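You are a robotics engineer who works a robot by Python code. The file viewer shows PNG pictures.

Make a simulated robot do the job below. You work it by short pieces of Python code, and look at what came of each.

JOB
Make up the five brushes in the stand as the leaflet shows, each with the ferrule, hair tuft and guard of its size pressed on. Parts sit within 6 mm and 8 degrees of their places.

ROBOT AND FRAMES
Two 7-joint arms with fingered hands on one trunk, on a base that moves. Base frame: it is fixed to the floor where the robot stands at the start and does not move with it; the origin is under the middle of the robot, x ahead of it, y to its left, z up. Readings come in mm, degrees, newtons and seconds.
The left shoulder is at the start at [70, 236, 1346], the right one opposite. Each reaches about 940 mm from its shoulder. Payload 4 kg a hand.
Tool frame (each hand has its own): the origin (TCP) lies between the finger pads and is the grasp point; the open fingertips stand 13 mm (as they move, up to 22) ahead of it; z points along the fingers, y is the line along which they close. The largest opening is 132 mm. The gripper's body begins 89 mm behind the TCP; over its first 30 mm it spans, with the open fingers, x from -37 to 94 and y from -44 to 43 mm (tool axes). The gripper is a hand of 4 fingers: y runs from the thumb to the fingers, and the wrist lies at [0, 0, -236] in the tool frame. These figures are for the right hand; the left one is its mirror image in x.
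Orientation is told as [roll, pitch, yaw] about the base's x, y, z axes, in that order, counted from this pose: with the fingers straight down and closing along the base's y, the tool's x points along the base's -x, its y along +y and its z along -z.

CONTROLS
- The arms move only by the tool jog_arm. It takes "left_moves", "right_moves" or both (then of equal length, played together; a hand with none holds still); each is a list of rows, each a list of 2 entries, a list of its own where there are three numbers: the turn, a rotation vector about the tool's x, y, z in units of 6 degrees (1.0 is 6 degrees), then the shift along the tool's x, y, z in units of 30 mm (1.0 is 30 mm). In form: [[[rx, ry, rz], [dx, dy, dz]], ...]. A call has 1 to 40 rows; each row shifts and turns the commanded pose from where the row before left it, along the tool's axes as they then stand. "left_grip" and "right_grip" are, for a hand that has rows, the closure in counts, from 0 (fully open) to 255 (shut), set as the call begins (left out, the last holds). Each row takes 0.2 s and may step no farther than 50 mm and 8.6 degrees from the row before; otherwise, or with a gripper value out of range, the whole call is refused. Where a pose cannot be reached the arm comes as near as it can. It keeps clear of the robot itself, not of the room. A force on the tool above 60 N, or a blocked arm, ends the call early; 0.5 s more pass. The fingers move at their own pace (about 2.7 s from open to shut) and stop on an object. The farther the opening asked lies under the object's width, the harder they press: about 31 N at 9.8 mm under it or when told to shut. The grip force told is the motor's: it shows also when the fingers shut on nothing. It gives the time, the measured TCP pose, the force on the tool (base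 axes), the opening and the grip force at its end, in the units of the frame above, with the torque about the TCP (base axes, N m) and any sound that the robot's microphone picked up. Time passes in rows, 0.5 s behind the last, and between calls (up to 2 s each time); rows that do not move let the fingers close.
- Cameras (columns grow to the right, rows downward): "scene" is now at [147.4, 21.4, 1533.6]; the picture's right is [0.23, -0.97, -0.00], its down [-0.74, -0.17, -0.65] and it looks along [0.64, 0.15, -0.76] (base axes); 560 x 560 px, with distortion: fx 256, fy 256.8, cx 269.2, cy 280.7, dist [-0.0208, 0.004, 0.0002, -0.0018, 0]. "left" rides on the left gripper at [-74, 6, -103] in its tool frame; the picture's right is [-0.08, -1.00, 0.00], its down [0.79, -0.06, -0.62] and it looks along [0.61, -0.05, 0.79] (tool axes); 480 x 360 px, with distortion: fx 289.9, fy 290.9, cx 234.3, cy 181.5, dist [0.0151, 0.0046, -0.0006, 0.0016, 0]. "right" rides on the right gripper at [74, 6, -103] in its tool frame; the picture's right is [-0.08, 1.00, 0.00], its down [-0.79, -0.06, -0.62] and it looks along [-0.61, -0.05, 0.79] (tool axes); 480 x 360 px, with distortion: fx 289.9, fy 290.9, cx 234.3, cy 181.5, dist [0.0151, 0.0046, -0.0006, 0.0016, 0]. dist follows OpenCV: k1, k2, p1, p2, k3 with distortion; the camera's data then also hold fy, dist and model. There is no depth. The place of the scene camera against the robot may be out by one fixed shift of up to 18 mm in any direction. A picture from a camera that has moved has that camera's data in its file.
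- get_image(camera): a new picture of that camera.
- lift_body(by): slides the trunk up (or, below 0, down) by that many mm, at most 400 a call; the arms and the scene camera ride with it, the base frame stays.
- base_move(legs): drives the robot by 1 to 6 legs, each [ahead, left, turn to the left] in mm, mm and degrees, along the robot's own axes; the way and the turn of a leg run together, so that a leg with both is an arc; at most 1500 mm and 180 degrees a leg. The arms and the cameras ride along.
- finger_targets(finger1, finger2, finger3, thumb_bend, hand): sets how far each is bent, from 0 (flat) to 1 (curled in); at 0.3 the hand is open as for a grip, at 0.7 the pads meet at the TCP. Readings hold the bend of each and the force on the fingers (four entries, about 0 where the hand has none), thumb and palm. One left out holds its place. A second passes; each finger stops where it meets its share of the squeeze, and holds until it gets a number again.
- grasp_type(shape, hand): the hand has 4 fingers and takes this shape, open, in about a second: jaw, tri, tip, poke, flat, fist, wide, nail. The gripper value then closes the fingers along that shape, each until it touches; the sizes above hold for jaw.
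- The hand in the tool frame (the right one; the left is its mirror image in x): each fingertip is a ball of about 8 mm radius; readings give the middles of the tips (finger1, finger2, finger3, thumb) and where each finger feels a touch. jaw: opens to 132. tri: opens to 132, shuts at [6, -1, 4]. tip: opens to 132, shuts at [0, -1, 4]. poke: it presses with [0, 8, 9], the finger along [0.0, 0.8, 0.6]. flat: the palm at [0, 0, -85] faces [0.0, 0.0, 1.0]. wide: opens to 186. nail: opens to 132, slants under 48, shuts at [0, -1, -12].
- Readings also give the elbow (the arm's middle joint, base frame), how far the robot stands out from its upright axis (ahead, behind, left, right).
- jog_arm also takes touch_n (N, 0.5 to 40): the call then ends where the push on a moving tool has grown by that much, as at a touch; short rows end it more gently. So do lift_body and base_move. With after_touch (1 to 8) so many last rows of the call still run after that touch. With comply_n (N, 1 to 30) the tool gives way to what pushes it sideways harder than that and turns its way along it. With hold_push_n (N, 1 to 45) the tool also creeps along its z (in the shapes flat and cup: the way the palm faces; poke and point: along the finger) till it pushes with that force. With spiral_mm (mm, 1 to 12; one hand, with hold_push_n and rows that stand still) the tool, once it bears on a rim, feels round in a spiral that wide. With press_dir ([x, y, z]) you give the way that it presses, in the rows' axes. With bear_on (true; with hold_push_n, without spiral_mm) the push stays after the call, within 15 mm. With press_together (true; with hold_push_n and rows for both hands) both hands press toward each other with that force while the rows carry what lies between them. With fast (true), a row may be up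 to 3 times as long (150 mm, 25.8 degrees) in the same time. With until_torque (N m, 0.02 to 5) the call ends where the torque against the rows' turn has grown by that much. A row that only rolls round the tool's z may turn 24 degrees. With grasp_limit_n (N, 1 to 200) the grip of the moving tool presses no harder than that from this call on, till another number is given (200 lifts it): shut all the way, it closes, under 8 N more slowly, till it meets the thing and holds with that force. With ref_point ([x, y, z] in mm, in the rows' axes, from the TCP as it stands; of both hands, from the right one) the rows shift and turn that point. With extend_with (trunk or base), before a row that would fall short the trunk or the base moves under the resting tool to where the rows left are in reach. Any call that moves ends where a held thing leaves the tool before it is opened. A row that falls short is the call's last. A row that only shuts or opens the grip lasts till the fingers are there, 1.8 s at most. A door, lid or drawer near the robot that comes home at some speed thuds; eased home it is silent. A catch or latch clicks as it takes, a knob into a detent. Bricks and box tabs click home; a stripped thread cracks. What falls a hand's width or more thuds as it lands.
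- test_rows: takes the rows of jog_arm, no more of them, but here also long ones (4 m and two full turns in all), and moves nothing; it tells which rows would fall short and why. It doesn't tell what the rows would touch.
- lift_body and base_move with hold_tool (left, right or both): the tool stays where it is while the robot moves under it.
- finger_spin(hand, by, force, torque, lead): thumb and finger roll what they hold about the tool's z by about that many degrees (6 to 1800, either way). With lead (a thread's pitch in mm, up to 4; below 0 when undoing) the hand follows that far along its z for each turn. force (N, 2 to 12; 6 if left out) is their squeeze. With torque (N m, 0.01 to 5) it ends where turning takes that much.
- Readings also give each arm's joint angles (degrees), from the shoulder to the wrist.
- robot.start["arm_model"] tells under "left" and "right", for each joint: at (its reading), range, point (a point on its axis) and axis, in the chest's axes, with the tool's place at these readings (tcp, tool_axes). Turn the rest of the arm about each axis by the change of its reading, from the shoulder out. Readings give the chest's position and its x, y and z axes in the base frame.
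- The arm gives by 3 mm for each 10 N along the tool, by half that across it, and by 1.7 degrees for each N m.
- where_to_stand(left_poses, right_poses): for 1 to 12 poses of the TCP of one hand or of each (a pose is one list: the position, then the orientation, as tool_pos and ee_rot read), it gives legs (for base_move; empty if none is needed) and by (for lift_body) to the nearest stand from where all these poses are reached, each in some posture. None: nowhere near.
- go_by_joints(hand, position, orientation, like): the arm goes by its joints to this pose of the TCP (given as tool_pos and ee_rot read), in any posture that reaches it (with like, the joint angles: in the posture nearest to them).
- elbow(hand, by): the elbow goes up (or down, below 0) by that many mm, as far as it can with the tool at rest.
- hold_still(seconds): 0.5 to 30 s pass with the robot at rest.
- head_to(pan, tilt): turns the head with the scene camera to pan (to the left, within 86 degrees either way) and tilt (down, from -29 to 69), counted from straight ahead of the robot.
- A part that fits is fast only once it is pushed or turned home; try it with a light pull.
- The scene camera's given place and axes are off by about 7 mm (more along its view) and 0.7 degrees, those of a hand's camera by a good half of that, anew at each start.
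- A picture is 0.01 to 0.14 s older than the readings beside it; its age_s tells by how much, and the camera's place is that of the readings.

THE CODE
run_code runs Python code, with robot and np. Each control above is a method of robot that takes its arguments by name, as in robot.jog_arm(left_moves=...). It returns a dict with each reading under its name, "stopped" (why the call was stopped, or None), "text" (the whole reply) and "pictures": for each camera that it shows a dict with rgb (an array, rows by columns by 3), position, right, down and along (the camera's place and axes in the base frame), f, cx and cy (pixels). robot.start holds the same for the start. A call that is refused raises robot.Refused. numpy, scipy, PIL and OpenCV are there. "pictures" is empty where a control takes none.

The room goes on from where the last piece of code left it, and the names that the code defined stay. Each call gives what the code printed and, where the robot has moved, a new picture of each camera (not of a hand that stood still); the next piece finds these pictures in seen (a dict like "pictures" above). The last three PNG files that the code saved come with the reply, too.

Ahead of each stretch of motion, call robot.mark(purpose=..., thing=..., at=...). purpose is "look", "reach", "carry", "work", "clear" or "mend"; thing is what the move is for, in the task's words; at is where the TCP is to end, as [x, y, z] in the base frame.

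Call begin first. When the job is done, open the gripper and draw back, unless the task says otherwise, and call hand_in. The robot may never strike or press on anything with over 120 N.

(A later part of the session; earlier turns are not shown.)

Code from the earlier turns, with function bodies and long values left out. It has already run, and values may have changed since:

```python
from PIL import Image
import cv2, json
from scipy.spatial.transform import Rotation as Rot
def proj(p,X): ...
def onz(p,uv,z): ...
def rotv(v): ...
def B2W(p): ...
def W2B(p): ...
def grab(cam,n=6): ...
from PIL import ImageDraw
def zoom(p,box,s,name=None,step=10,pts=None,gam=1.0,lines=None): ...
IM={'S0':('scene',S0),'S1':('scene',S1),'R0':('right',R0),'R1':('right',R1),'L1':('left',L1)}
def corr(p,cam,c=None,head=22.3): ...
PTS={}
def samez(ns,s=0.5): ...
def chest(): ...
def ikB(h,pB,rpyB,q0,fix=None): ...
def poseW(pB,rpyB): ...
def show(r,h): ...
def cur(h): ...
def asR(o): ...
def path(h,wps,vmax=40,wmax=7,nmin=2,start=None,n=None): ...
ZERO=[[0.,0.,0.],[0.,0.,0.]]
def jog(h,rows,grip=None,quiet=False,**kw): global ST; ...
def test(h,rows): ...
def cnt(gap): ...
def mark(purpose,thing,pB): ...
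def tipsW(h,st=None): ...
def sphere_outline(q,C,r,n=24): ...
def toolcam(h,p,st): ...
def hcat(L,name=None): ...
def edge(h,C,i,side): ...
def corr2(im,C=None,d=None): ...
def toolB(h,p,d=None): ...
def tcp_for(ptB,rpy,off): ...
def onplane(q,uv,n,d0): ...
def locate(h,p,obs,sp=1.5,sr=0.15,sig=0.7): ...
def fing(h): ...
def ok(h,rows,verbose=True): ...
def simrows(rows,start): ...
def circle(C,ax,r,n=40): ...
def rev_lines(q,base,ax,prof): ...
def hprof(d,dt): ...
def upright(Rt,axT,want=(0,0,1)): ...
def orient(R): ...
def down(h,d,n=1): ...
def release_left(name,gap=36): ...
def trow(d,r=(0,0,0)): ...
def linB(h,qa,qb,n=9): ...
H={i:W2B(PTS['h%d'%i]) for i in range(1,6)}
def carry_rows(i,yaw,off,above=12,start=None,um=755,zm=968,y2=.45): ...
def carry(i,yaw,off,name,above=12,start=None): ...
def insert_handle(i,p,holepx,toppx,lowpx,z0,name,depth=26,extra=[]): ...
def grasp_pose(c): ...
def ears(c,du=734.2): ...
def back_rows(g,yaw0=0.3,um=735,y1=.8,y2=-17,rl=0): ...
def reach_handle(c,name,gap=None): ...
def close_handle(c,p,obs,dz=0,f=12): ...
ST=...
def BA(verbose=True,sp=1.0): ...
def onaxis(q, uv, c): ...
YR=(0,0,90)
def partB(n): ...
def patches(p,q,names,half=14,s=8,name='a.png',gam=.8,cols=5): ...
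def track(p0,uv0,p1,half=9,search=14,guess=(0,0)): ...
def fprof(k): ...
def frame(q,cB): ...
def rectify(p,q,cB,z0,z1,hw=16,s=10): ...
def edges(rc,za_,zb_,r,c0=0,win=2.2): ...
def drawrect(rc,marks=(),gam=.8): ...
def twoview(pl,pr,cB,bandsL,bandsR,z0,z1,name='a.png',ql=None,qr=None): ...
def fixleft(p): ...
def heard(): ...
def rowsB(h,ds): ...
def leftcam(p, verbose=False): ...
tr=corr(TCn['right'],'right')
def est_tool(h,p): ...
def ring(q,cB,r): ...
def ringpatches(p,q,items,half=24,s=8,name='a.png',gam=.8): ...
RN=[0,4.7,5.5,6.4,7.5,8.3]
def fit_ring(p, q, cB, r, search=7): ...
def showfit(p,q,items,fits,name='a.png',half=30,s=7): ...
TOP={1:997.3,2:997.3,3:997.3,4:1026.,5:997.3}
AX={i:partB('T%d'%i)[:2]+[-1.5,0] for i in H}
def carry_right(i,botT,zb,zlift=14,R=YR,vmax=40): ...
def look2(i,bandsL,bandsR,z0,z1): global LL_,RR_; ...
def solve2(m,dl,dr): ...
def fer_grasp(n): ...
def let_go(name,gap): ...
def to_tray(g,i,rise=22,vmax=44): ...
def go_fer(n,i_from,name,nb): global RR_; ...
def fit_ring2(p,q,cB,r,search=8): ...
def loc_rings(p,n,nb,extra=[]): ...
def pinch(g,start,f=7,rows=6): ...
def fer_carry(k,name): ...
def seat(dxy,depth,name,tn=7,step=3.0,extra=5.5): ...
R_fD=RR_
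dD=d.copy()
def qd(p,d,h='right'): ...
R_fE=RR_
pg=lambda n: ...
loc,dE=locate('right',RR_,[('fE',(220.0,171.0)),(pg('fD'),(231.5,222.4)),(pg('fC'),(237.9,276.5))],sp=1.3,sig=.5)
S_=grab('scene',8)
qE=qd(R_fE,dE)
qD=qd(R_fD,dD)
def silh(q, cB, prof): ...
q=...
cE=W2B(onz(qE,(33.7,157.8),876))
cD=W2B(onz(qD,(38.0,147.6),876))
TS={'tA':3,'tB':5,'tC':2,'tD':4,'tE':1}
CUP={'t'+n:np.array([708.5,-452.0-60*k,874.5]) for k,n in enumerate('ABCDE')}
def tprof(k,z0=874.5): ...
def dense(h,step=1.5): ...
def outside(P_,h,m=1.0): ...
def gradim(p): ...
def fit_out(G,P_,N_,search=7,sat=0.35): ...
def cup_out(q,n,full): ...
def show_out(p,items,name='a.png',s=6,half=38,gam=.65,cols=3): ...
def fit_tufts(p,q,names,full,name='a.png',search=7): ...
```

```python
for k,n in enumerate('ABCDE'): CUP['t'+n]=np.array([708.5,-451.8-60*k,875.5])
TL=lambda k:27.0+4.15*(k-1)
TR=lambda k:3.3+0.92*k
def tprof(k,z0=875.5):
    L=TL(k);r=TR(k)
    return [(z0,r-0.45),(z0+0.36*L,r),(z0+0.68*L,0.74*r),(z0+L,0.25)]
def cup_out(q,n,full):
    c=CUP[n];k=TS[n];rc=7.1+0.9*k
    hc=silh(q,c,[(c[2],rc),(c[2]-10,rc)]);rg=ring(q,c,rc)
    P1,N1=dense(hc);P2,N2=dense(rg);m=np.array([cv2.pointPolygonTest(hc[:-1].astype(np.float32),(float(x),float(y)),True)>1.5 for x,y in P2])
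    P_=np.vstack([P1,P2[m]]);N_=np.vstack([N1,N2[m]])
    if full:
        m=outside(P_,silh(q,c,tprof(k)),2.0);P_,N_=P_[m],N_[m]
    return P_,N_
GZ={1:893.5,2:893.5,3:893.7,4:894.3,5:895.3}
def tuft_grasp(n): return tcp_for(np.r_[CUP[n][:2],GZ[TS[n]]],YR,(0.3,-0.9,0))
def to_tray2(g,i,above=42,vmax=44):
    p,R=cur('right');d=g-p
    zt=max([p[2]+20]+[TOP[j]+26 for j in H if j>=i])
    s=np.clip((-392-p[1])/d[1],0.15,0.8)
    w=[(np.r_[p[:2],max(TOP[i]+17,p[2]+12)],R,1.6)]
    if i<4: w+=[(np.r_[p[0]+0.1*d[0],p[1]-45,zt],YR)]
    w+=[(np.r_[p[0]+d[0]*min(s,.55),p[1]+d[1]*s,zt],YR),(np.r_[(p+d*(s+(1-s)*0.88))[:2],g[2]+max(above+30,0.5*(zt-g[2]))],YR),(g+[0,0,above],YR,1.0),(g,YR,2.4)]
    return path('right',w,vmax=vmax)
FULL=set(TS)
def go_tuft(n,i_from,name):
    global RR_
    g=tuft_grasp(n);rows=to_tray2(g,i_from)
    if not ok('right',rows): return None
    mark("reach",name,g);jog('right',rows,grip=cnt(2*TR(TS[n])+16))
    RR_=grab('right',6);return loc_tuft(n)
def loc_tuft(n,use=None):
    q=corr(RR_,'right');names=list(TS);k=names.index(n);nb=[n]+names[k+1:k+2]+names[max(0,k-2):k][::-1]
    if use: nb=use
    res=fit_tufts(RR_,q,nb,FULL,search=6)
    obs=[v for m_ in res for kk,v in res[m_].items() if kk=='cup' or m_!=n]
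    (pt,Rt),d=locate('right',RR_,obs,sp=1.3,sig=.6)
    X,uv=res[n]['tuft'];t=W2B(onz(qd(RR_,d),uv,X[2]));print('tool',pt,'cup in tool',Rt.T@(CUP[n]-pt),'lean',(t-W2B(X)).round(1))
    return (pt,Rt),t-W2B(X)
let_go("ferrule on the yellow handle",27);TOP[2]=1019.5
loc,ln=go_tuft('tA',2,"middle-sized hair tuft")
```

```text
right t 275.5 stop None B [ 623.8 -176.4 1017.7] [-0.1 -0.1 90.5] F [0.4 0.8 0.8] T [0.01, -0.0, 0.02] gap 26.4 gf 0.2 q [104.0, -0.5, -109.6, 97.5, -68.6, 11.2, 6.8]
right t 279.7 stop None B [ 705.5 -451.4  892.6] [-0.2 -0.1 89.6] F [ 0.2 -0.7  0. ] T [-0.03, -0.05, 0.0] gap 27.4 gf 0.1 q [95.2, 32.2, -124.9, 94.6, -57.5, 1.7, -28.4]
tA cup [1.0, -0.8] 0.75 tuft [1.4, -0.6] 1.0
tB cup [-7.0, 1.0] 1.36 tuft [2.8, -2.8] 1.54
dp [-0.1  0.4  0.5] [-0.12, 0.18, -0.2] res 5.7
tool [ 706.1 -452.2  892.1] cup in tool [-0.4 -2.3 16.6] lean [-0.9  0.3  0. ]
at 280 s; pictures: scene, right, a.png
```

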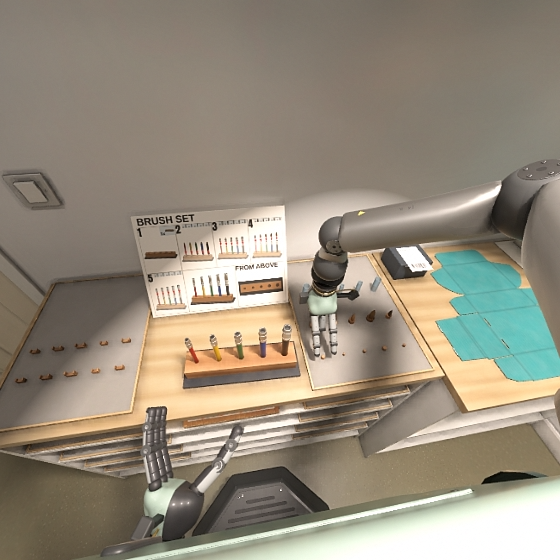

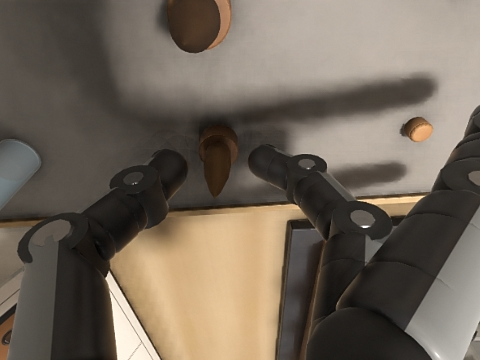

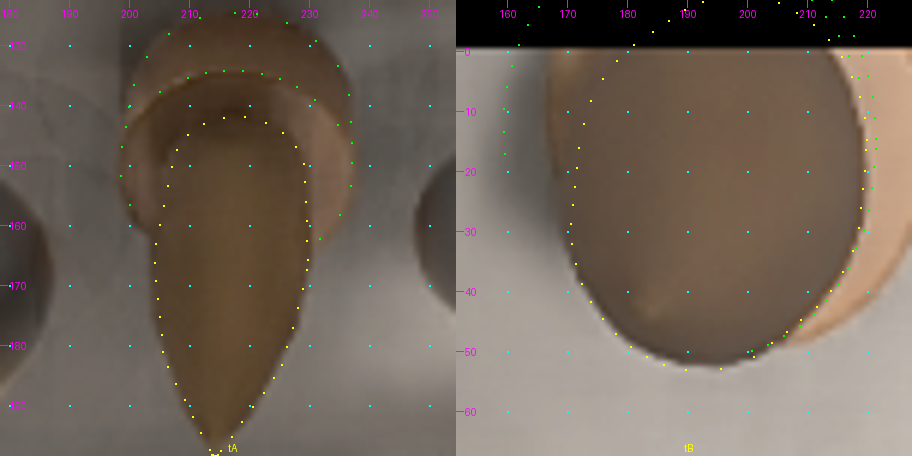

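```python
def fit_tufts(p,q,names,full,name='a.png',search=7):
    G=gradim(p);items=[];res={}
    for j,n in enumerate(names):
        P_,N_=cup_out(q,n,n in full);pr=tprof(TS[n]);res[n]={}
        if n in full: P2,N2=dense(silh(q,CUP[n],pr))
        if n in full and j>0:
            d,sc_=fit_out(G,np.vstack([P_,P2]),np.vstack([N_,N2]),search);sets=[P_+d,P2+d];X=B2W(CUP[n]+[0,0,8]);res[n]['cup']=(X,proj(q,X)[0]+d);print(n,'both',d.round(1).tolist(),round(sc_,2))
        else:
            d,sc_=fit_out(G,P_,N_,search);sets=[P_+d];res[n]['cup']=(B2W(CUP[n]),proj(q,B2W(CUP[n]))[0]+d);print(n,'cup',d.round(1).tolist(),round(sc_,2),end=' ')
            if n in full:
                d2,s2=fit_out(G,P2,N2,search);sets.append(P2+d2);X=B2W(np.r_[CUP[n][:2],pr[1][0]]);res[n]['tuft']=(X,proj(q,X)[0]+d2);print('tuft',d2.round(1).tolist(),round(s2,2),end='')
            print()
        items.append((n,sets))
    show_out(p,items,name,half=44,s=5);return res
TR=lambda k:3.25+1.0*k
loc,ln=loc_tuft('tA')
q=corr(RR_,'right');patches(RR_,q,[pg('fB')+[0,0,0.5]],name='b.png',half=22,s=8)
```

```text
tA cup [1.0, -0.8] 0.75 tuft [1.2, -0.8] 1.05
tB both [2.4, -4.2] 1.25
dp [ 1.   1.3 -1. ] [-0.0, -0.02, 0.07] res 0.5
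tool [ 707.3 -451.3  890.7] cup in tool [ 0.5 -1.1 15.2] lean [0.2 0.2 0. ]
Traceback (most recent call last):
  File "code116", line 17, in <module>
    q=corr(RR_,'right');patches(RR_,q,[pg('fB')+[0,0,0.5]],name='b.png',half=22,s=8)
                        ~~~~~~~^^^^^^^^^^^^^^^^^^^^^^^^^^^^^^^^^^^^^^^^^^^^^^^^^^^^^
  File "code79", line 11, in patches
    o=Image.new('RGB',(max(r.width for r in rows),sum(r.height for r in rows)));y=0
                       ~~~^^^^^^^^^^^^^^^^^^^^^^^
ValueError: max() iterable argument is empty
at 280 s; pictures: a.png
```

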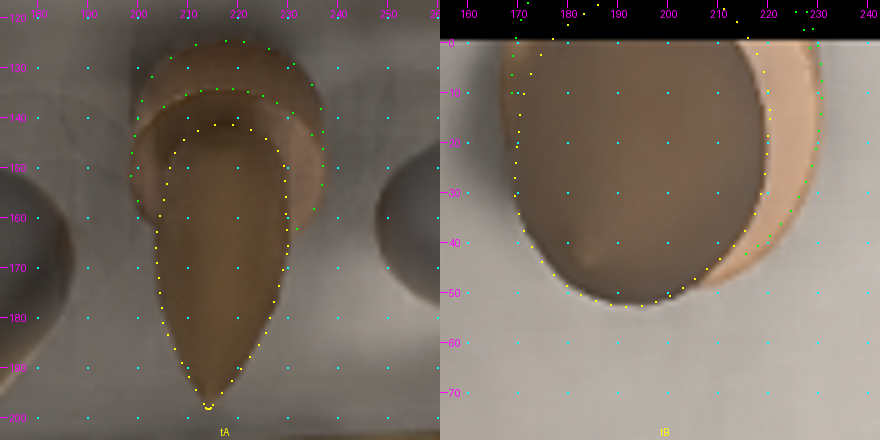

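```python
q=corr(RR_,'right')
X=B2W(CUP['tB'])
res=fit_tufts(RR_,q,['tA','tB'],FULL)
obs=[res['tA']['cup'],res['tA']['tuft'],(res['tB']['cup'][0],res['tB']['cup'][1]+[-0.6,0.9])]
loc,d=locate('right',RR_,obs,sp=1.3,sig=.6);print(loc[0],loc[1].T@(CUP['tA']-loc[0]))
patches(RR_,qd(RR_,d),[pg('fA')],name='c.png',half=22,s=8)
def pinch_t(g,start,f=7,rows=6):
    jog('right',path('right',[(g,YR)],start=start,n=2),quiet=True)
    A=grab('right',3)
    jog('right',[ZERO]*rows,grip=255,grasp_limit_n=f);fing('right')
    Bp=grab('right',3)
    hcat([zoom(x,(180,115,255,215),6,gam=.6,pts=proj(tr,[(0.3,-0.9,4.3)])) for x in(A,Bp)],'b.png')
    tc=ST.get('right_touch');ff=ST['right_finger forces']
    dx=(tc[1][0]+tc[3][0])/2 if tc and tc[1] and tc[3] else 9
    print('dx',dx);return abs(dx)<1.8 and ff[1]>2
print(pinch_t(tuft_grasp('tA'),loc))
```

```text
tA cup [1.0, -0.8] 0.75 tuft [1.2, -0.8] 1.05
tB both [2.4, -4.2] 1.25
dp [ 0.8  1.  -0.8] [0.01, -0.01, 0.04] res 0.2
[ 707.1 -451.5  890.9] [ 0.3 -1.3 15.4]
0 426.5 132.8; 
right t 282.7 stop None B [ 705.9 -452.   897. ] [ 0.3 -0.2 90.2] F [-1.1  0.7  0.2] T [-0.01, 0.02, 0.0] gap 9.0 gf 7.0 q [95.4, 32.1, -124.9, 94.2, -57.8, 2.6, -29.1]
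ff [0.1, 6.5, 0.1, 0.0, 6.5, 0.0] tips [[22.9, 80.5, 3.3], [-0.2, 12.5, 5.2], [-22.9, 85.0, 0.6], [0.1, -13.4, 2.7]] touch [None, [-0.5, 7.1, 4.4], None, [0.3, -5.7, 5.3]] bend [0.25, 0.67, 0.18, 0.68]
dx -0.1
True
at 283 s; pictures: scene, right, a.png, c.png, b.png
```

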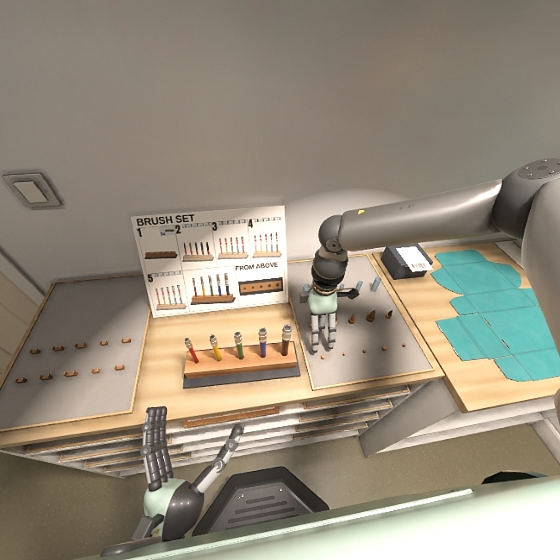

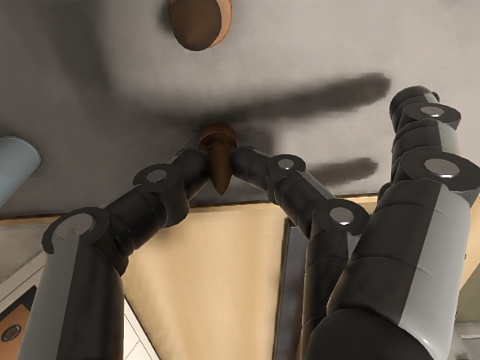

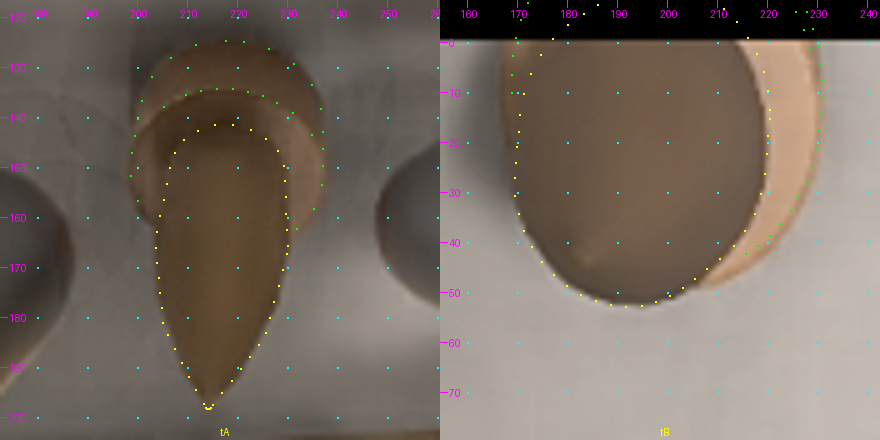

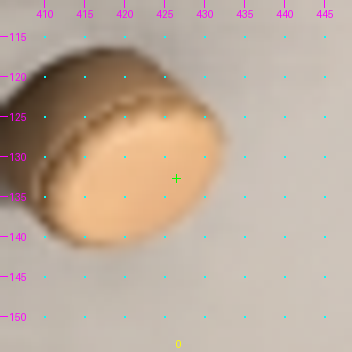

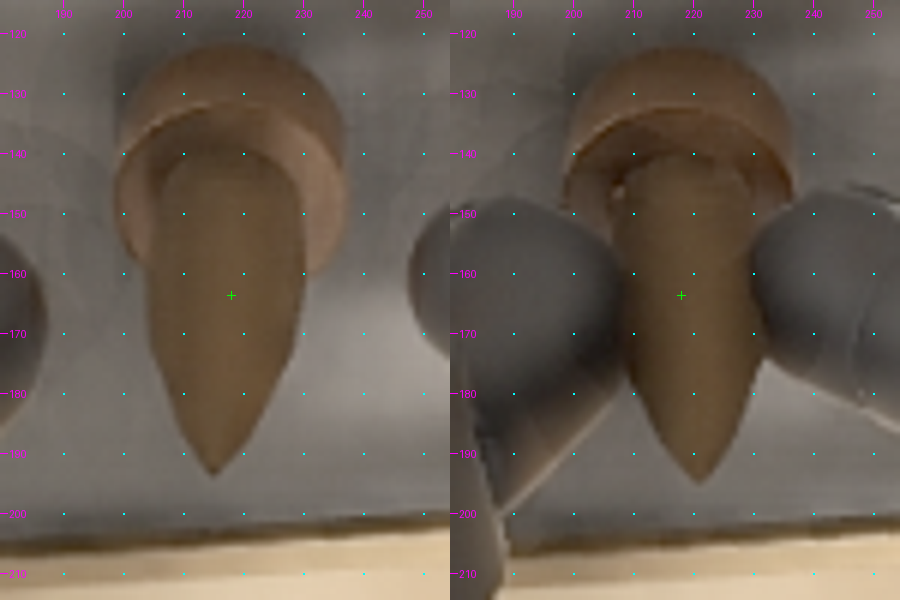

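```python
FT={1:1016.5,2:1019.5,3:1022.5,4:1025.7,5:1028.5}
def carry2(i,botT,zb,zlift=14,R=YR,vmax=40):
    p,R0_=cur('right');end=tcp_for(np.r_[AX[i],zb],R,botT)
    zp=max([TOP[j]+9 for j in H if j>i]+[zb+5])+botT[2]
    d=end-p;hd=np.array([d[0],d[1],0]);s=np.clip((-392-p[1])/d[1],0.15,0.9)
    w=[(p+[0,0,zlift],R0_,1.6),(np.r_[(p+hd*s*0.3)[:2],p[2]+0.6*(zp-p[2])],R0_),(np.r_[p[0]+d[0]*max(s,.5),p[1]+d[1]*s,zp],R)]
    if i<5:
        hi=[j for j in H if j>i and TOP[j]+9>zb+5]
        if hi: w+=[(np.r_[end[0],AX[min(hi)][1]+18,zp],R)]
        if not hi or min(hi)>i+1: w+=[(np.r_[end[0],end[1]-20,end[2]+6],R)]
        else: w+=[(np.r_[end[0],end[1]-4,end[2]+0.45*(zp-end[2])],R,1.0)]
    w+=[(end,R,1.8)]
    return end,path('right',w,vmax=vmax)
def tuft_look(k,z0=None):
    ft=FT[k];return look2(k,{'neck':(ft-8,ft-2,RN[k]),'plug':(ft+7,ft+12,RN[k]-1.5)},{'fer':(995,1000,RN[k])},ft-35,ft+62)
def tuft_carry(n,name):
    k=TS[n];botT=np.array([0.3,-0.3,GZ[k]-865.5]);FULL.discard(n)
    end,rows=carry2(k,botT,FT[k]+6)
    if ok('right',rows):
        mark("carry",name,end-[0,0,16]);jog('right',rows);fing('right');return tuft_look(k)
m=tuft_carry('tA',"hair tuft to the green brush")
```

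```text
right t 286.5 stop None B [ 623.1 -232.3 1053.3] [-0.1  0.  89.7] F [-0.2  0.3  0.5] T [-0.01, 0.02, 0.0] gap 9.1 gf 7.2 q [107.9, 9.1, -107.7, 106.4, -71.1, 12.9, 6.6]
ff [0.0, 6.3, 0.0, 0.0, 6.3, 0.0] tips [[22.7, 77.7, 4.0], [-0.2, 12.5, 5.2], [-23.5, 78.7, 2.2], [0.1, -13.4, 2.7]] touch [None, [-1.2, 7.7, 5.2], None, [0.5, -6.0, 5.1]] bend [0.26, 0.68, 0.26, 0.68]
L neck c 0.30 r 6.49 | L plug c -1.02 r 4.18 | [-0.42, -0.91, 0.0]
R fer c -0.06 r 7.32 | [0.99, -0.17, 0.0]
at 287 s; pictures: scene, right, a.png
```

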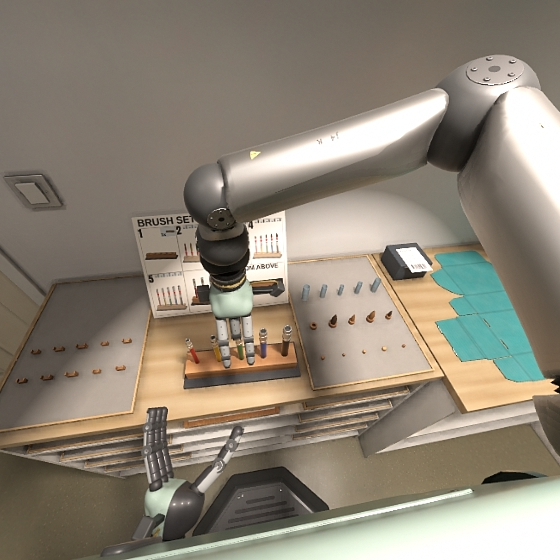

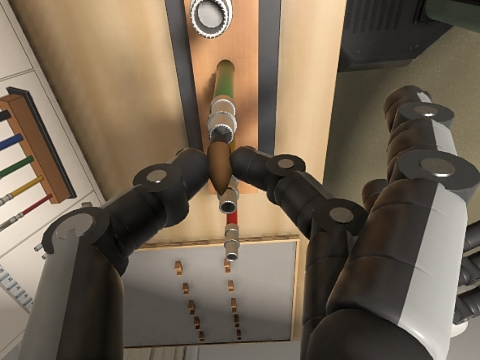

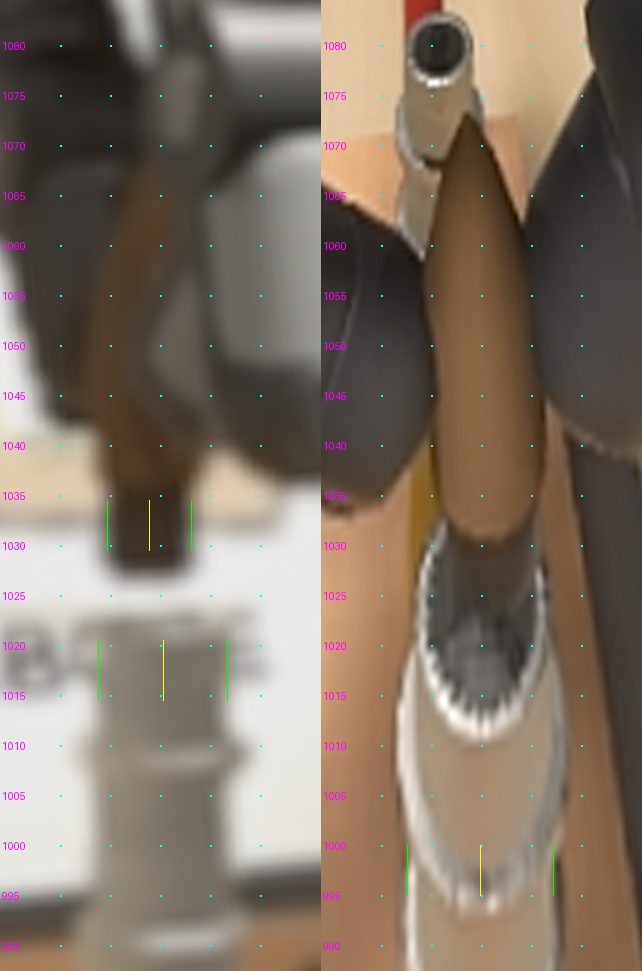

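```python
def seat2(dxy,tilt,lever,depth,name,tn=7,step=3.0,extra=5.0,pre=1.0,npre=2):
    # tilt: lean of the part's top (deg toward +u, +v) to take out, about its lower end, lever mm under the TCP
    p,R=cur('right');piv=p+R@np.array([0,0,lever]);rv=np.radians([tilt[1],-tilt[0],0.])
    poses=[]
    for f,dz in ([(0.7,0.3*pre),(1,pre)] if npre==2 else [((j+1)/npre,pre*((j+1)/npre)**2) for j in range(npre)]):
        Q=rotv(rv*f);poses.append((piv+Q@(p-piv)+[dxy[0]*f,dxy[1]*f,-dz],Q@R))
    n=int(np.ceil((depth-1-pre)/step));ne=int(np.ceil(extra/1.3))
    for s_ in [(depth-1-pre)/n]*n+[(extra+1)/ne]*ne: poses.append((poses[-1][0]-[0,0,s_],poses[-1][1]))
    rows=[];a,Ra=p,R
    for b,Rb in poses:
        rows.append([list(map(float,np.degrees(Rot.from_matrix(Ra.T@Rb).as_rotvec())/6)),list(map(float,Ra.T@(b-a)/30))]);a,Ra=b,Rb
    mark("work",name,poses[-1][0]+[0,0,extra-2]);jog('right',rows,touch_n=tn);fing('right');print(heard(),'travel',(p[2]-cur('right')[0][2]).round(1))
    return any('snap' in h for h in heard())
dxy=solve2(m,1.35,-0.8);tl_=solve2(m,0.8,-3.5);print(dxy,tl_)
sn=seat2(dxy,(tl_[0],0),26,13,"hair tuft in the green brush");m=tuft_look(3)
```

```text
[-1. -1.] [-3.4  0.7]
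right t 289.2 stop stopped in row 10 (right hand): the force on the tool changed by as much as was asked; the commanded pose now lies on the row's line, as far along as the tool got B [ 624.1 -234.7 1039.9] [ 3.3  0.2 89.8] F [-0.6 -0.1  2.8] T [0.0, 0.0, 0.01] gap 10.1 gf 6.9 q [105.9, 8.9, -108.7, 103.1, -70.6, 14.9, 3.5]
ff [0.0, 7.4, 0.0, 0.0, 7.5, 0.0] tips [[22.7, 77.7, 4.0], [-0.2, 12.5, 5.2], [-23.5, 78.7, 2.2], [0.1, -13.4, 2.7]] touch [None, [-0.8, 7.2, 4.6], None, [-1.9, -6.0, 4.7]] bend [0.26, 0.68, 0.26, 0.67]
['heard: snap'] travel 13.4
L neck c 0.61 r 6.38 | L plug c 0.28 r 6.36 | [-0.42, -0.91, 0.0]
R fer c 1.65 r 7.33 | [1.0, -0.06, 0.0]
at 289 s; pictures: scene, right, a.png
```

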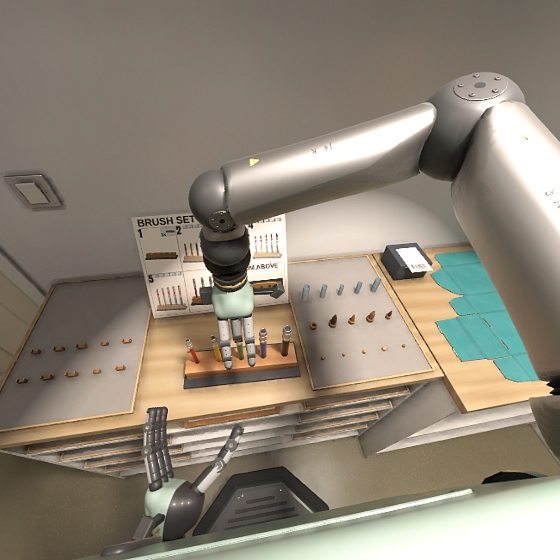

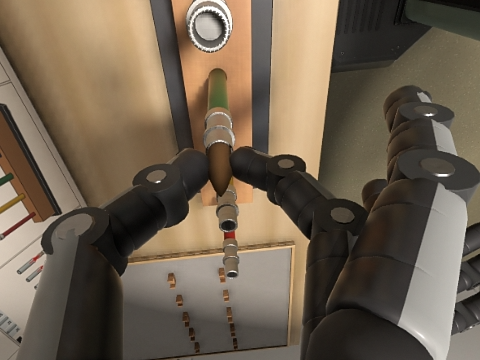

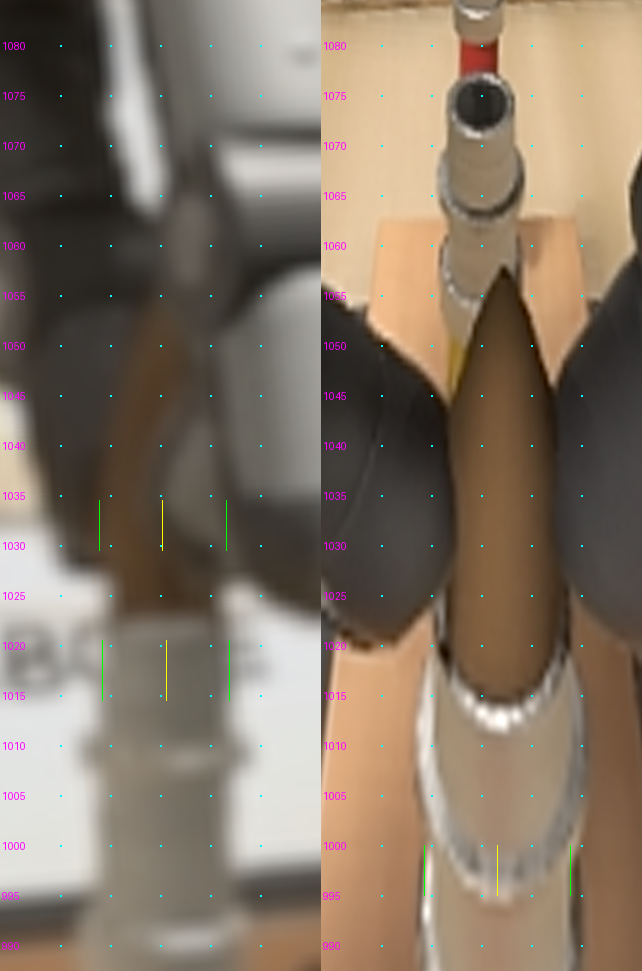

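```python
L_a=LL_
mark("work","light pull on the green brush's tuft",cur('right')[0])
jog('right',down('right',-4.5,2),touch_n=4)
L_b=grab('left',8)
ims=[drawrect(rectify(p,leftcam(p),np.r_[AX[3],1000],965,1045,s=8)) for p in (L_a,L_b)];hcat(ims,'a.png')
```

```text
right t 290.1 stop None B [ 624.  -233.1 1042.8] [ 3.3  0.2 89.8] F [ 0.5 -0.9  0. ] T [-0.01, -0.02, -0.01] gap 8.4 gf 3.3 q [106.2, 8.9, -108.4, 103.1, -70.9, 15.3, 3.6]
at 290 s; pictures: scene, right, a.png
```

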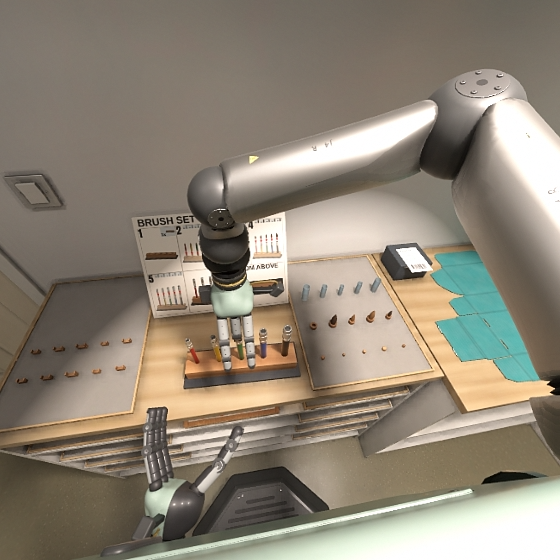

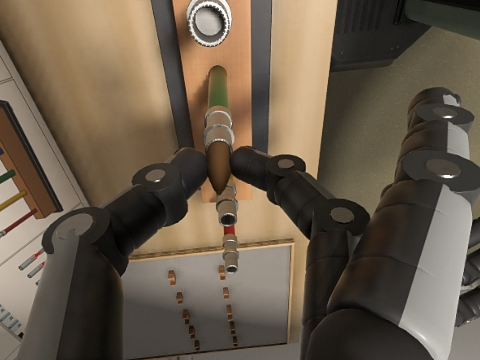

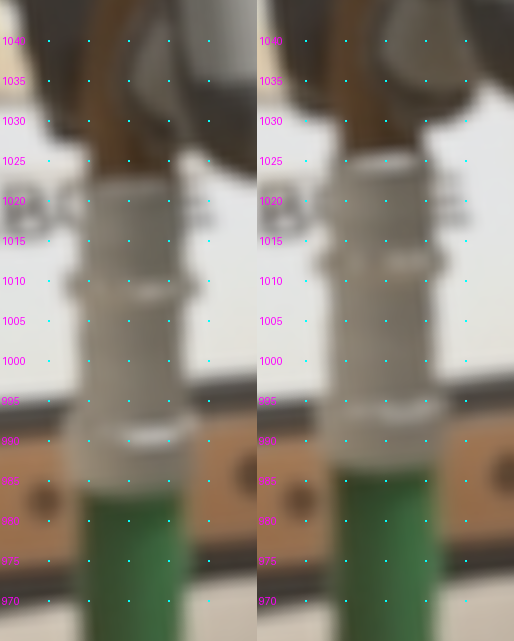

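```python
jog('right',down('right',3.4,2))
let_go("hair tuft in the green brush",28);TOP[3]=FT[3]+TL(3)
loc,ln=go_tuft('tB',3,"largest hair tuft")
```

```text
right t 291.1 stop None B [ 624.3 -233.6 1039.7] [ 3.3  0.2 89.8] F [-0.6 -0.4  1.7] T [0.02, 0.03, -0.01] gap 8.7 gf 3.0 q [105.9, 8.8, -108.6, 103.0, -70.8, 15.0, 3.5]
right t 292.1 stop None B [ 624.7 -233.4 1040.3] [ 3.3  0.2 89.8] F [ 0.7  0.2 -0.7] T [-0.01, 0.02, -0.05] gap 19.7 gf 0.1 q [105.9, 8.9, -108.6, 103.1, -70.8, 15.0, 3.5]
right t 296.5 stop None B [ 706.3 -511.7  895.3] [-0.1  0.  90.1] F [-0.4 -0.2 -0.5] T [-0.01, 0.03, -0.02] gap 30.7 gf 0.1 q [96.7, 38.9, -127.6, 94.5, -56.3, 2.6, -35.8]
tB cup [1.0, 4.4] 0.77 tuft [0.4, 5.4] 1.63
tC both [0.6, 5.2] 1.06
tA cup [0.4, 4.6] 1.5 
dp [ 0.2 -1.1 -2.1] [-0.1, -0.04, -0.01] res 0.5
tool [ 706.9 -511.9  894.1] cup in tool [-0.1 -1.5 18.6] lean [0.2 0.2 0. ]
at 297 s; pictures: scene, right, a.png
```

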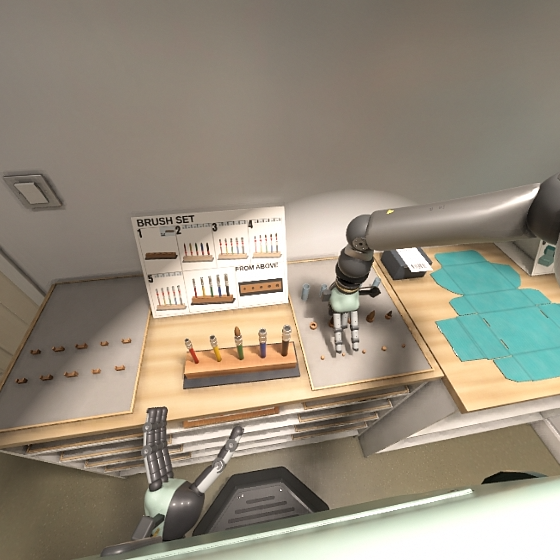

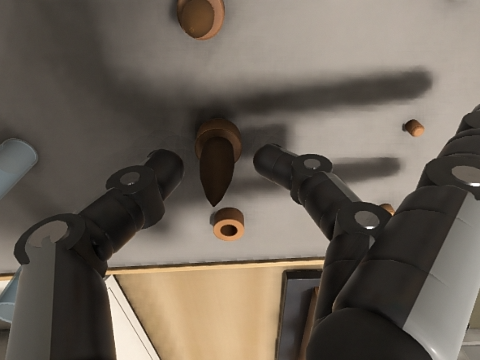

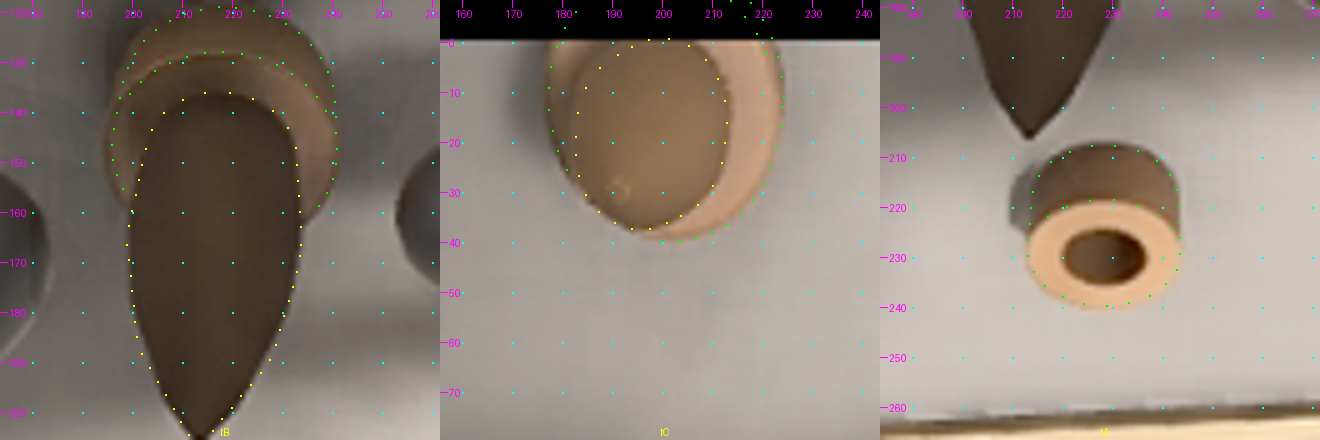

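```python
YO={1:0.3,2:0.3,3:0.1,4:-0.3,5:-0.7}
def tuft_grasp(n): return tcp_for(np.r_[CUP[n][:2],GZ[TS[n]]],YR,(0.3,YO[TS[n]],0))
if pinch_t(tuft_grasp('tB'),loc): m=tuft_carry('tB',"largest hair tuft to the black brush")
```

```text
right t 299.6 stop None B [ 707.  -511.5  897.4] [-0.1  0.  90.1] F [-0.7 -0.  -0.2] T [0.03, -0.01, -0.02] gap 11.5 gf 6.6 q [96.8, 38.7, -127.5, 94.3, -56.5, 2.8, -35.8]
ff [0.1, 6.1, 0.0, 0.0, 6.2, 0.0] tips [[22.8, 83.6, 2.1], [0.2, 15.4, 4.8], [-22.7, 79.3, 3.5], [0.0, -15.0, 4.4]] touch [None, [0.2, 8.7, 6.2], None, [0.5, -7.0, 4.8]] bend [0.19, 0.66, 0.24, 0.67]
dx 0.35
right t 302.4 stop None B [ 622.  -345.1 1063.2] [ 0.2 -0.2 90.1] F [ 0.1  0.9 -1. ] T [-0.01, -0.03, 0.05] gap 12.0 gf 7.0 q [113.6, 26.3, -113.8, 118.3, -68.8, 12.7, -0.5]
ff [0.0, 6.0, 0.0, 0.0, 6.1, 0.0] tips [[22.8, 83.6, 2.1], [0.2, 15.4, 4.8], [-23.7, 78.4, 2.3], [0.0, -15.0, 4.4]] touch [None, [-0.1, 8.4, 6.2], None, [-0.3, -8.3, 4.9]] bend [0.19, 0.66, 0.26, 0.67]
L neck c -0.01 r 8.50 | L plug c -1.29 r 5.80 | [-0.65, -0.76, 0.0]
R fer c 1.39 r 8.81 | [0.99, -0.11, 0.0]
at 302 s; pictures: scene, right, b.png, a.png
```

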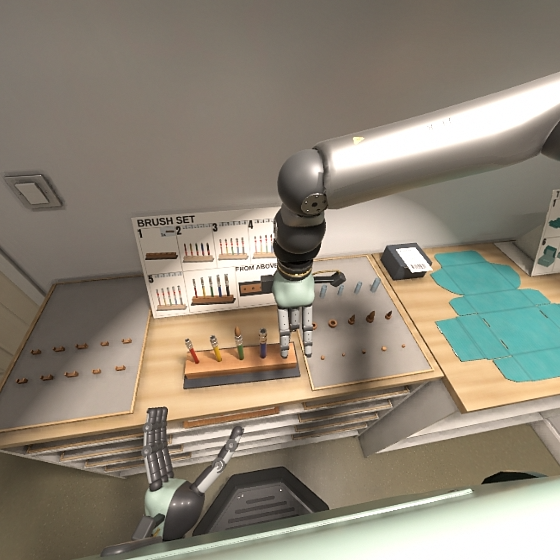

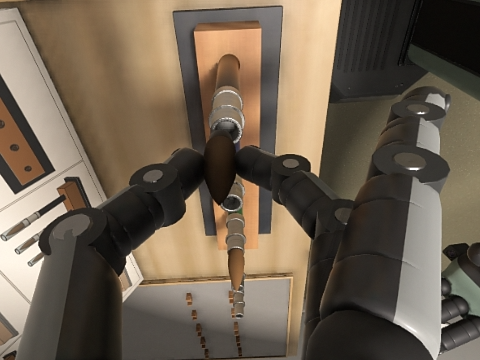

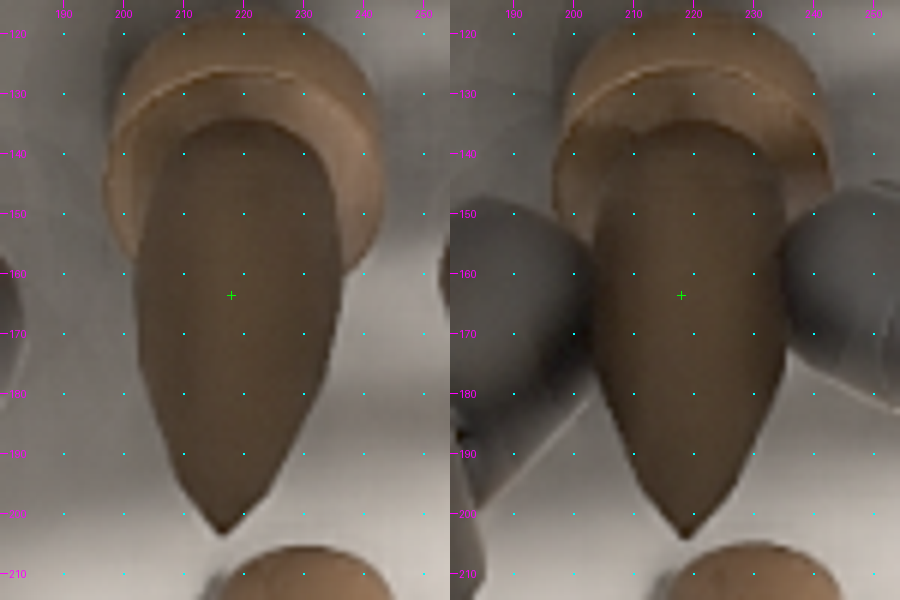

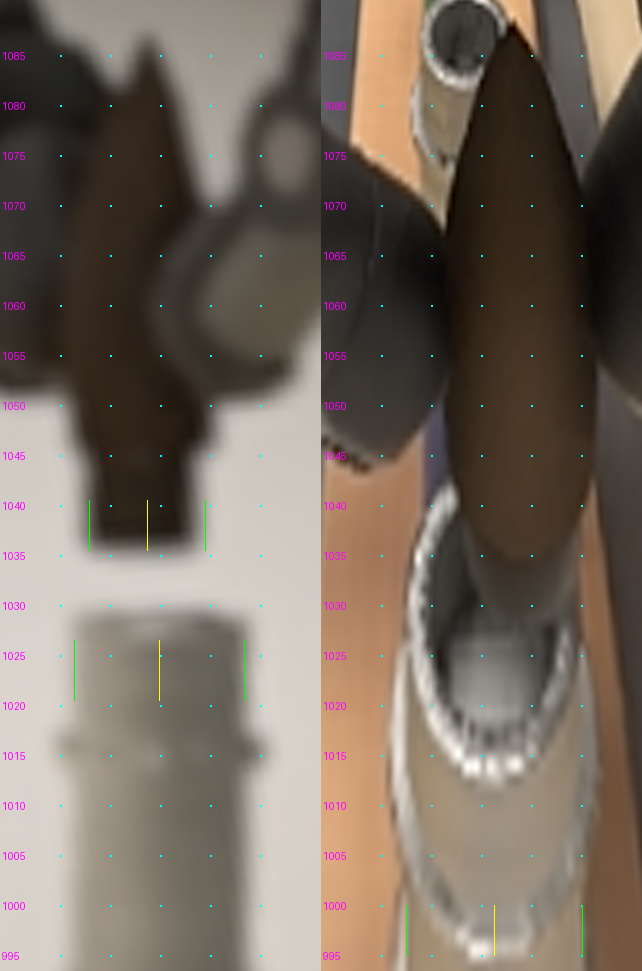

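```python
dxy=solve2(m,2.0,-3.0);tl_=solve2(m,0.9,-1.1);print(dxy,tl_)
sn=seat2(dxy,(tl_[0],0),28,15.5,"largest hair tuft in the black brush",pre=2.0);m=tuft_look(5)
```

```text
[-3. -0.] [-1.1 -0.2]
right t 304.9 stop None B [ 618.8 -345.  1047. ] [ 1.5 -0.1 89.8] F [ 0.1 -0.7  5.6] T [-0.01, -0.03, -0.03] gap 12.3 gf 6.7 q [111.3, 26.0, -114.7, 117.4, -68.1, 11.7, -0.9]
ff [0.0, 8.0, 0.0, 0.1, 8.4, 0.0] tips [[22.8, 83.6, 2.1], [0.2, 15.4, 4.8], [-23.7, 78.4, 2.3], [-0.2, -13.8, 3.2]] touch [None, [-0.5, 8.5, 5.0], None, [0.0, -6.4, 4.4]] bend [0.19, 0.66, 0.26, 0.67]
['heard: snap'] travel 16.2
L neck c 0.80 r 8.59 | L plug c 0.02 r 7.41 | [-0.65, -0.76, 0.0]
R fer c 0.36 r 9.34 | [0.99, -0.12, 0.0]
at 305 s; pictures: scene, right, a.png
```

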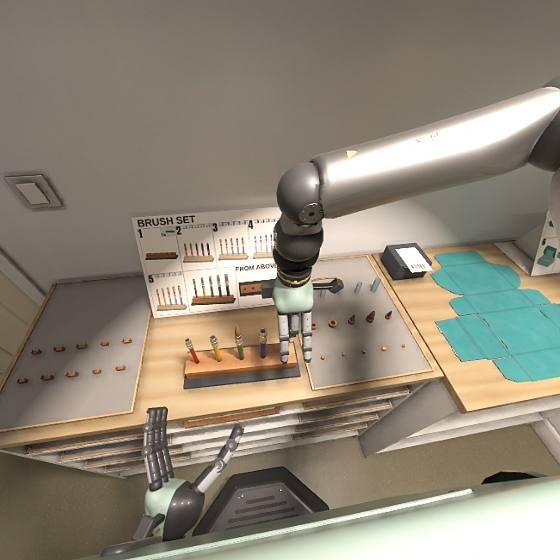

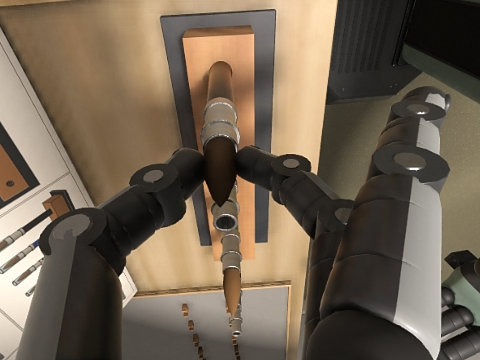

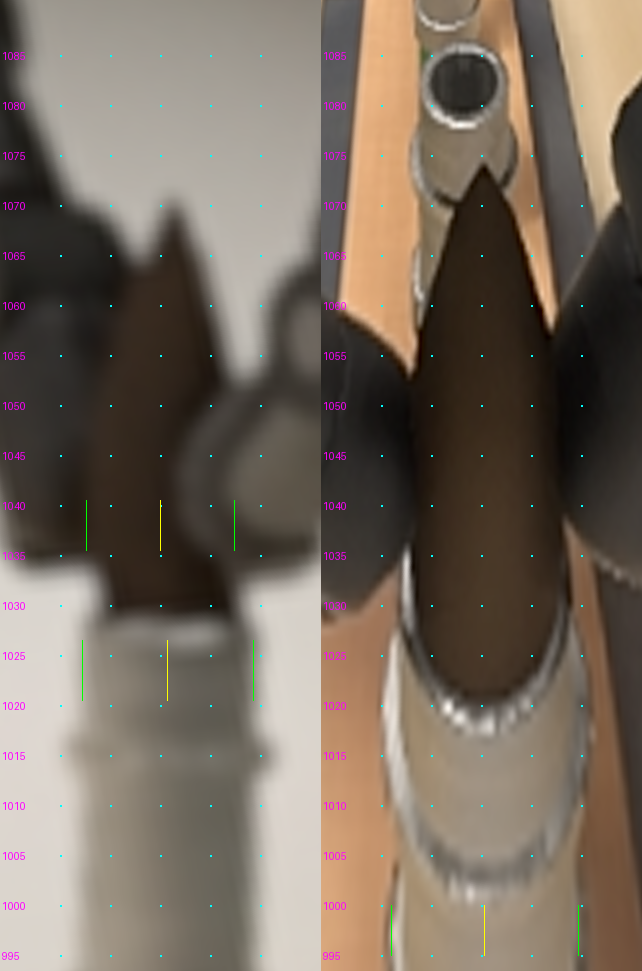

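```python
let_go("hair tuft in the black brush",32);TOP[5]=FT[5]+TL(5)
loc,ln=go_tuft('tC',5,"second-smallest hair tuft")
```

```text
right t 306.0 stop None B [ 617.7 -345.4 1044. ] [ 1.6 -0.1 89.8] F [ 0.5 -1.7  0.3] T [0.04, 0.02, -0.01] gap 26.3 gf 0.0 q [111.1, 26.0, -114.8, 117.4, -68.1, 11.6, -0.9]
right t 309.2 stop None B [ 709.7 -571.6  895.3] [-0.2  0.2 90.3] F [ 0.4  0.  -0.2] T [-0.05, 0.04, 0.0] gap 25.8 gf 0.1 q [95.7, 45.6, -126.0, 91.5, -57.9, 2.8, -45.1]
tC cup [1.4, -1.8] 0.93 tuft [1.2, -2.0] 1.37
tD both [3.0, -2.6] 1.12
tB cup [1.4, -1.2] 1.52 
tA cup [0.6, -0.6] 1.63 
dp [1.  0.7 0.3] [-0.0, -0.02, 0.09] res 0.4
tool [ 710.7 -571.1  893.6] cup in tool [ 0.6  2.2 18.1] lean [ 0.3 -0.2  0. ]
at 309 s; pictures: scene, right, a.png
```

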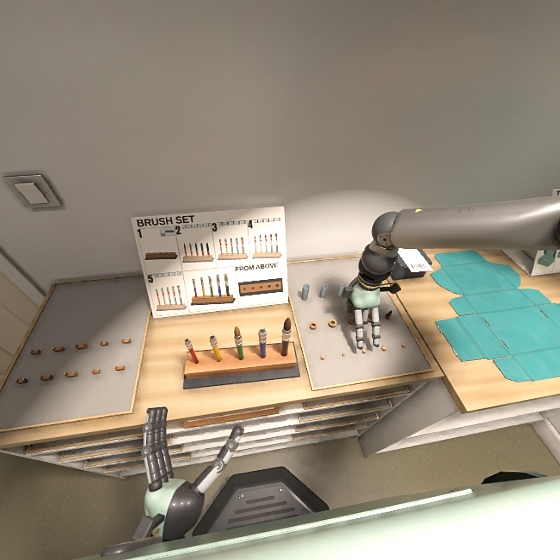

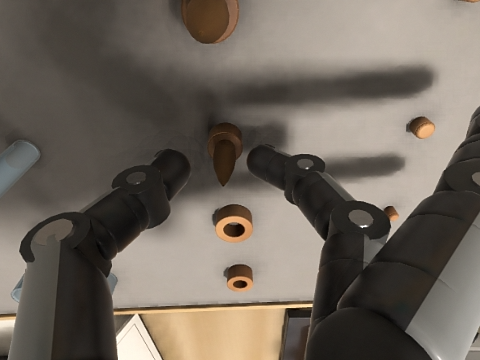

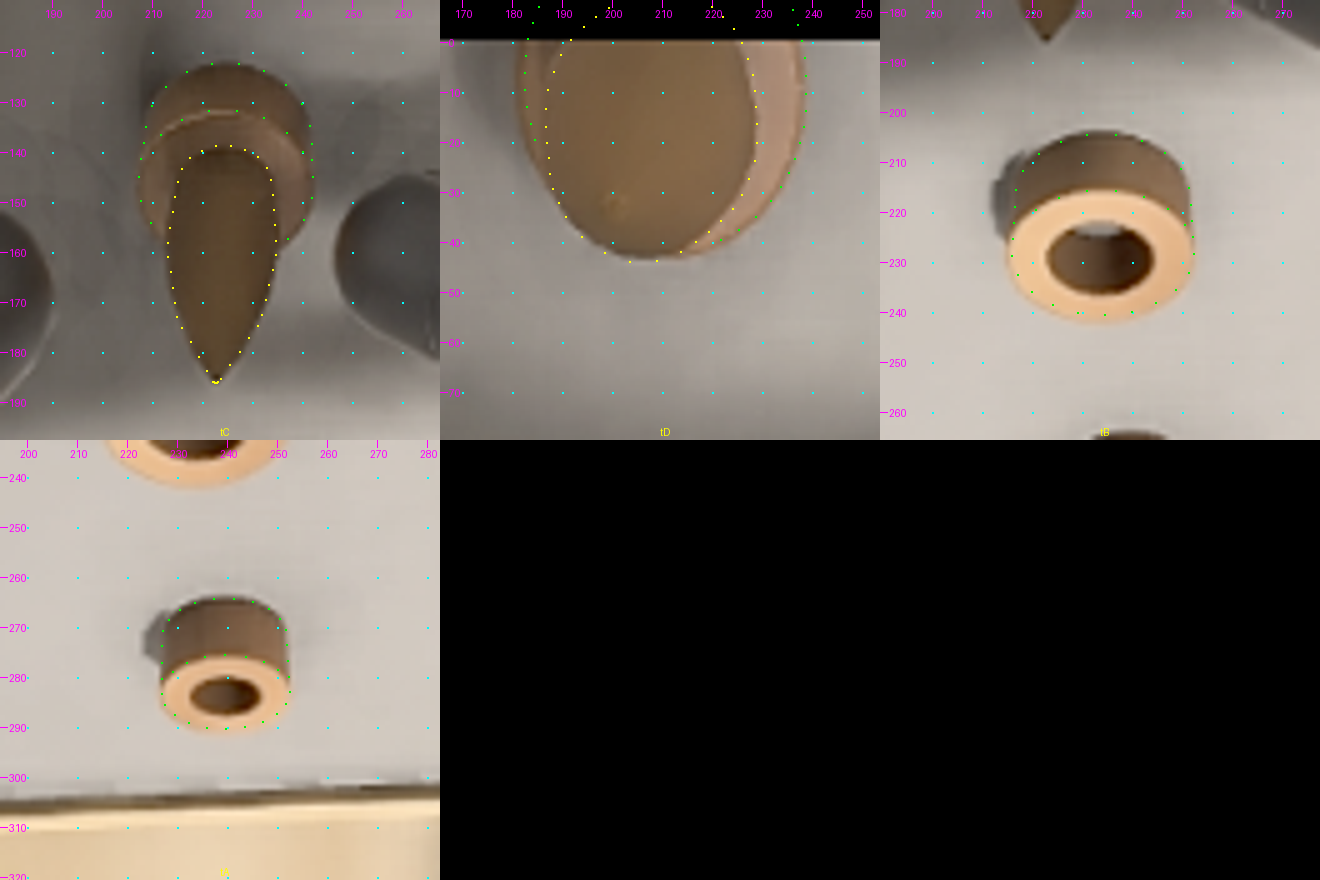

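```python
if pinch_t(tuft_grasp('tC'),loc): m=tuft_carry('tC',"hair tuft to the yellow brush")
```

```text
right t 312.5 stop None B [ 709.2 -571.8  897.3] [-0.3  0.1 89.7] F [-0.5  0.3  0.2] T [-0.01, 0.01, 0.02] gap 6.2 gf 7.3 q [95.6, 45.8, -125.9, 91.6, -58.0, 2.8, -44.7]
ff [0.1, 6.5, 0.0, 0.1, 5.9, 0.0] tips [[23.4, 86.7, -0.5], [0.0, 11.7, 5.1], [-22.9, 83.8, 0.5], [0.3, -11.6, 3.1]] touch [None, [-1.1, 5.5, 6.3], None, [-1.0, -4.8, 3.3]] bend [0.16, 0.68, 0.21, 0.68]
dx -1.05
right t 317.4 stop None B [ 624.3 -179.1 1051.9] [ 0.1  0.  90.1] F [0.4 0.2 0.4] T [-0.02, -0.0, 0.02] gap 6.3 gf 2.8 q [109.2, 0.2, -109.6, 98.7, -67.7, 16.2, 7.8]
ff [0.1, 2.9, 0.0, 0.0, 3.0, 0.0] tips [[23.7, 89.6, -0.5], [0.0, 11.7, 5.1], [-23.1, 90.1, -3.0], [-0.1, -13.4, 3.2]] touch [None, [-1.5, 4.8, 6.3], None, [-0.8, -5.1, 4.3]] bend [0.15, 0.68, 0.15, 0.68]
L neck c 0.25 r 5.28 | L plug c 0.83 r 3.01 | [-0.26, -0.97, 0.0]
R fer c -0.89 r 6.48 | [0.99, -0.15, 0.0]
at 317 s; pictures: scene, right, b.png, a.png
```

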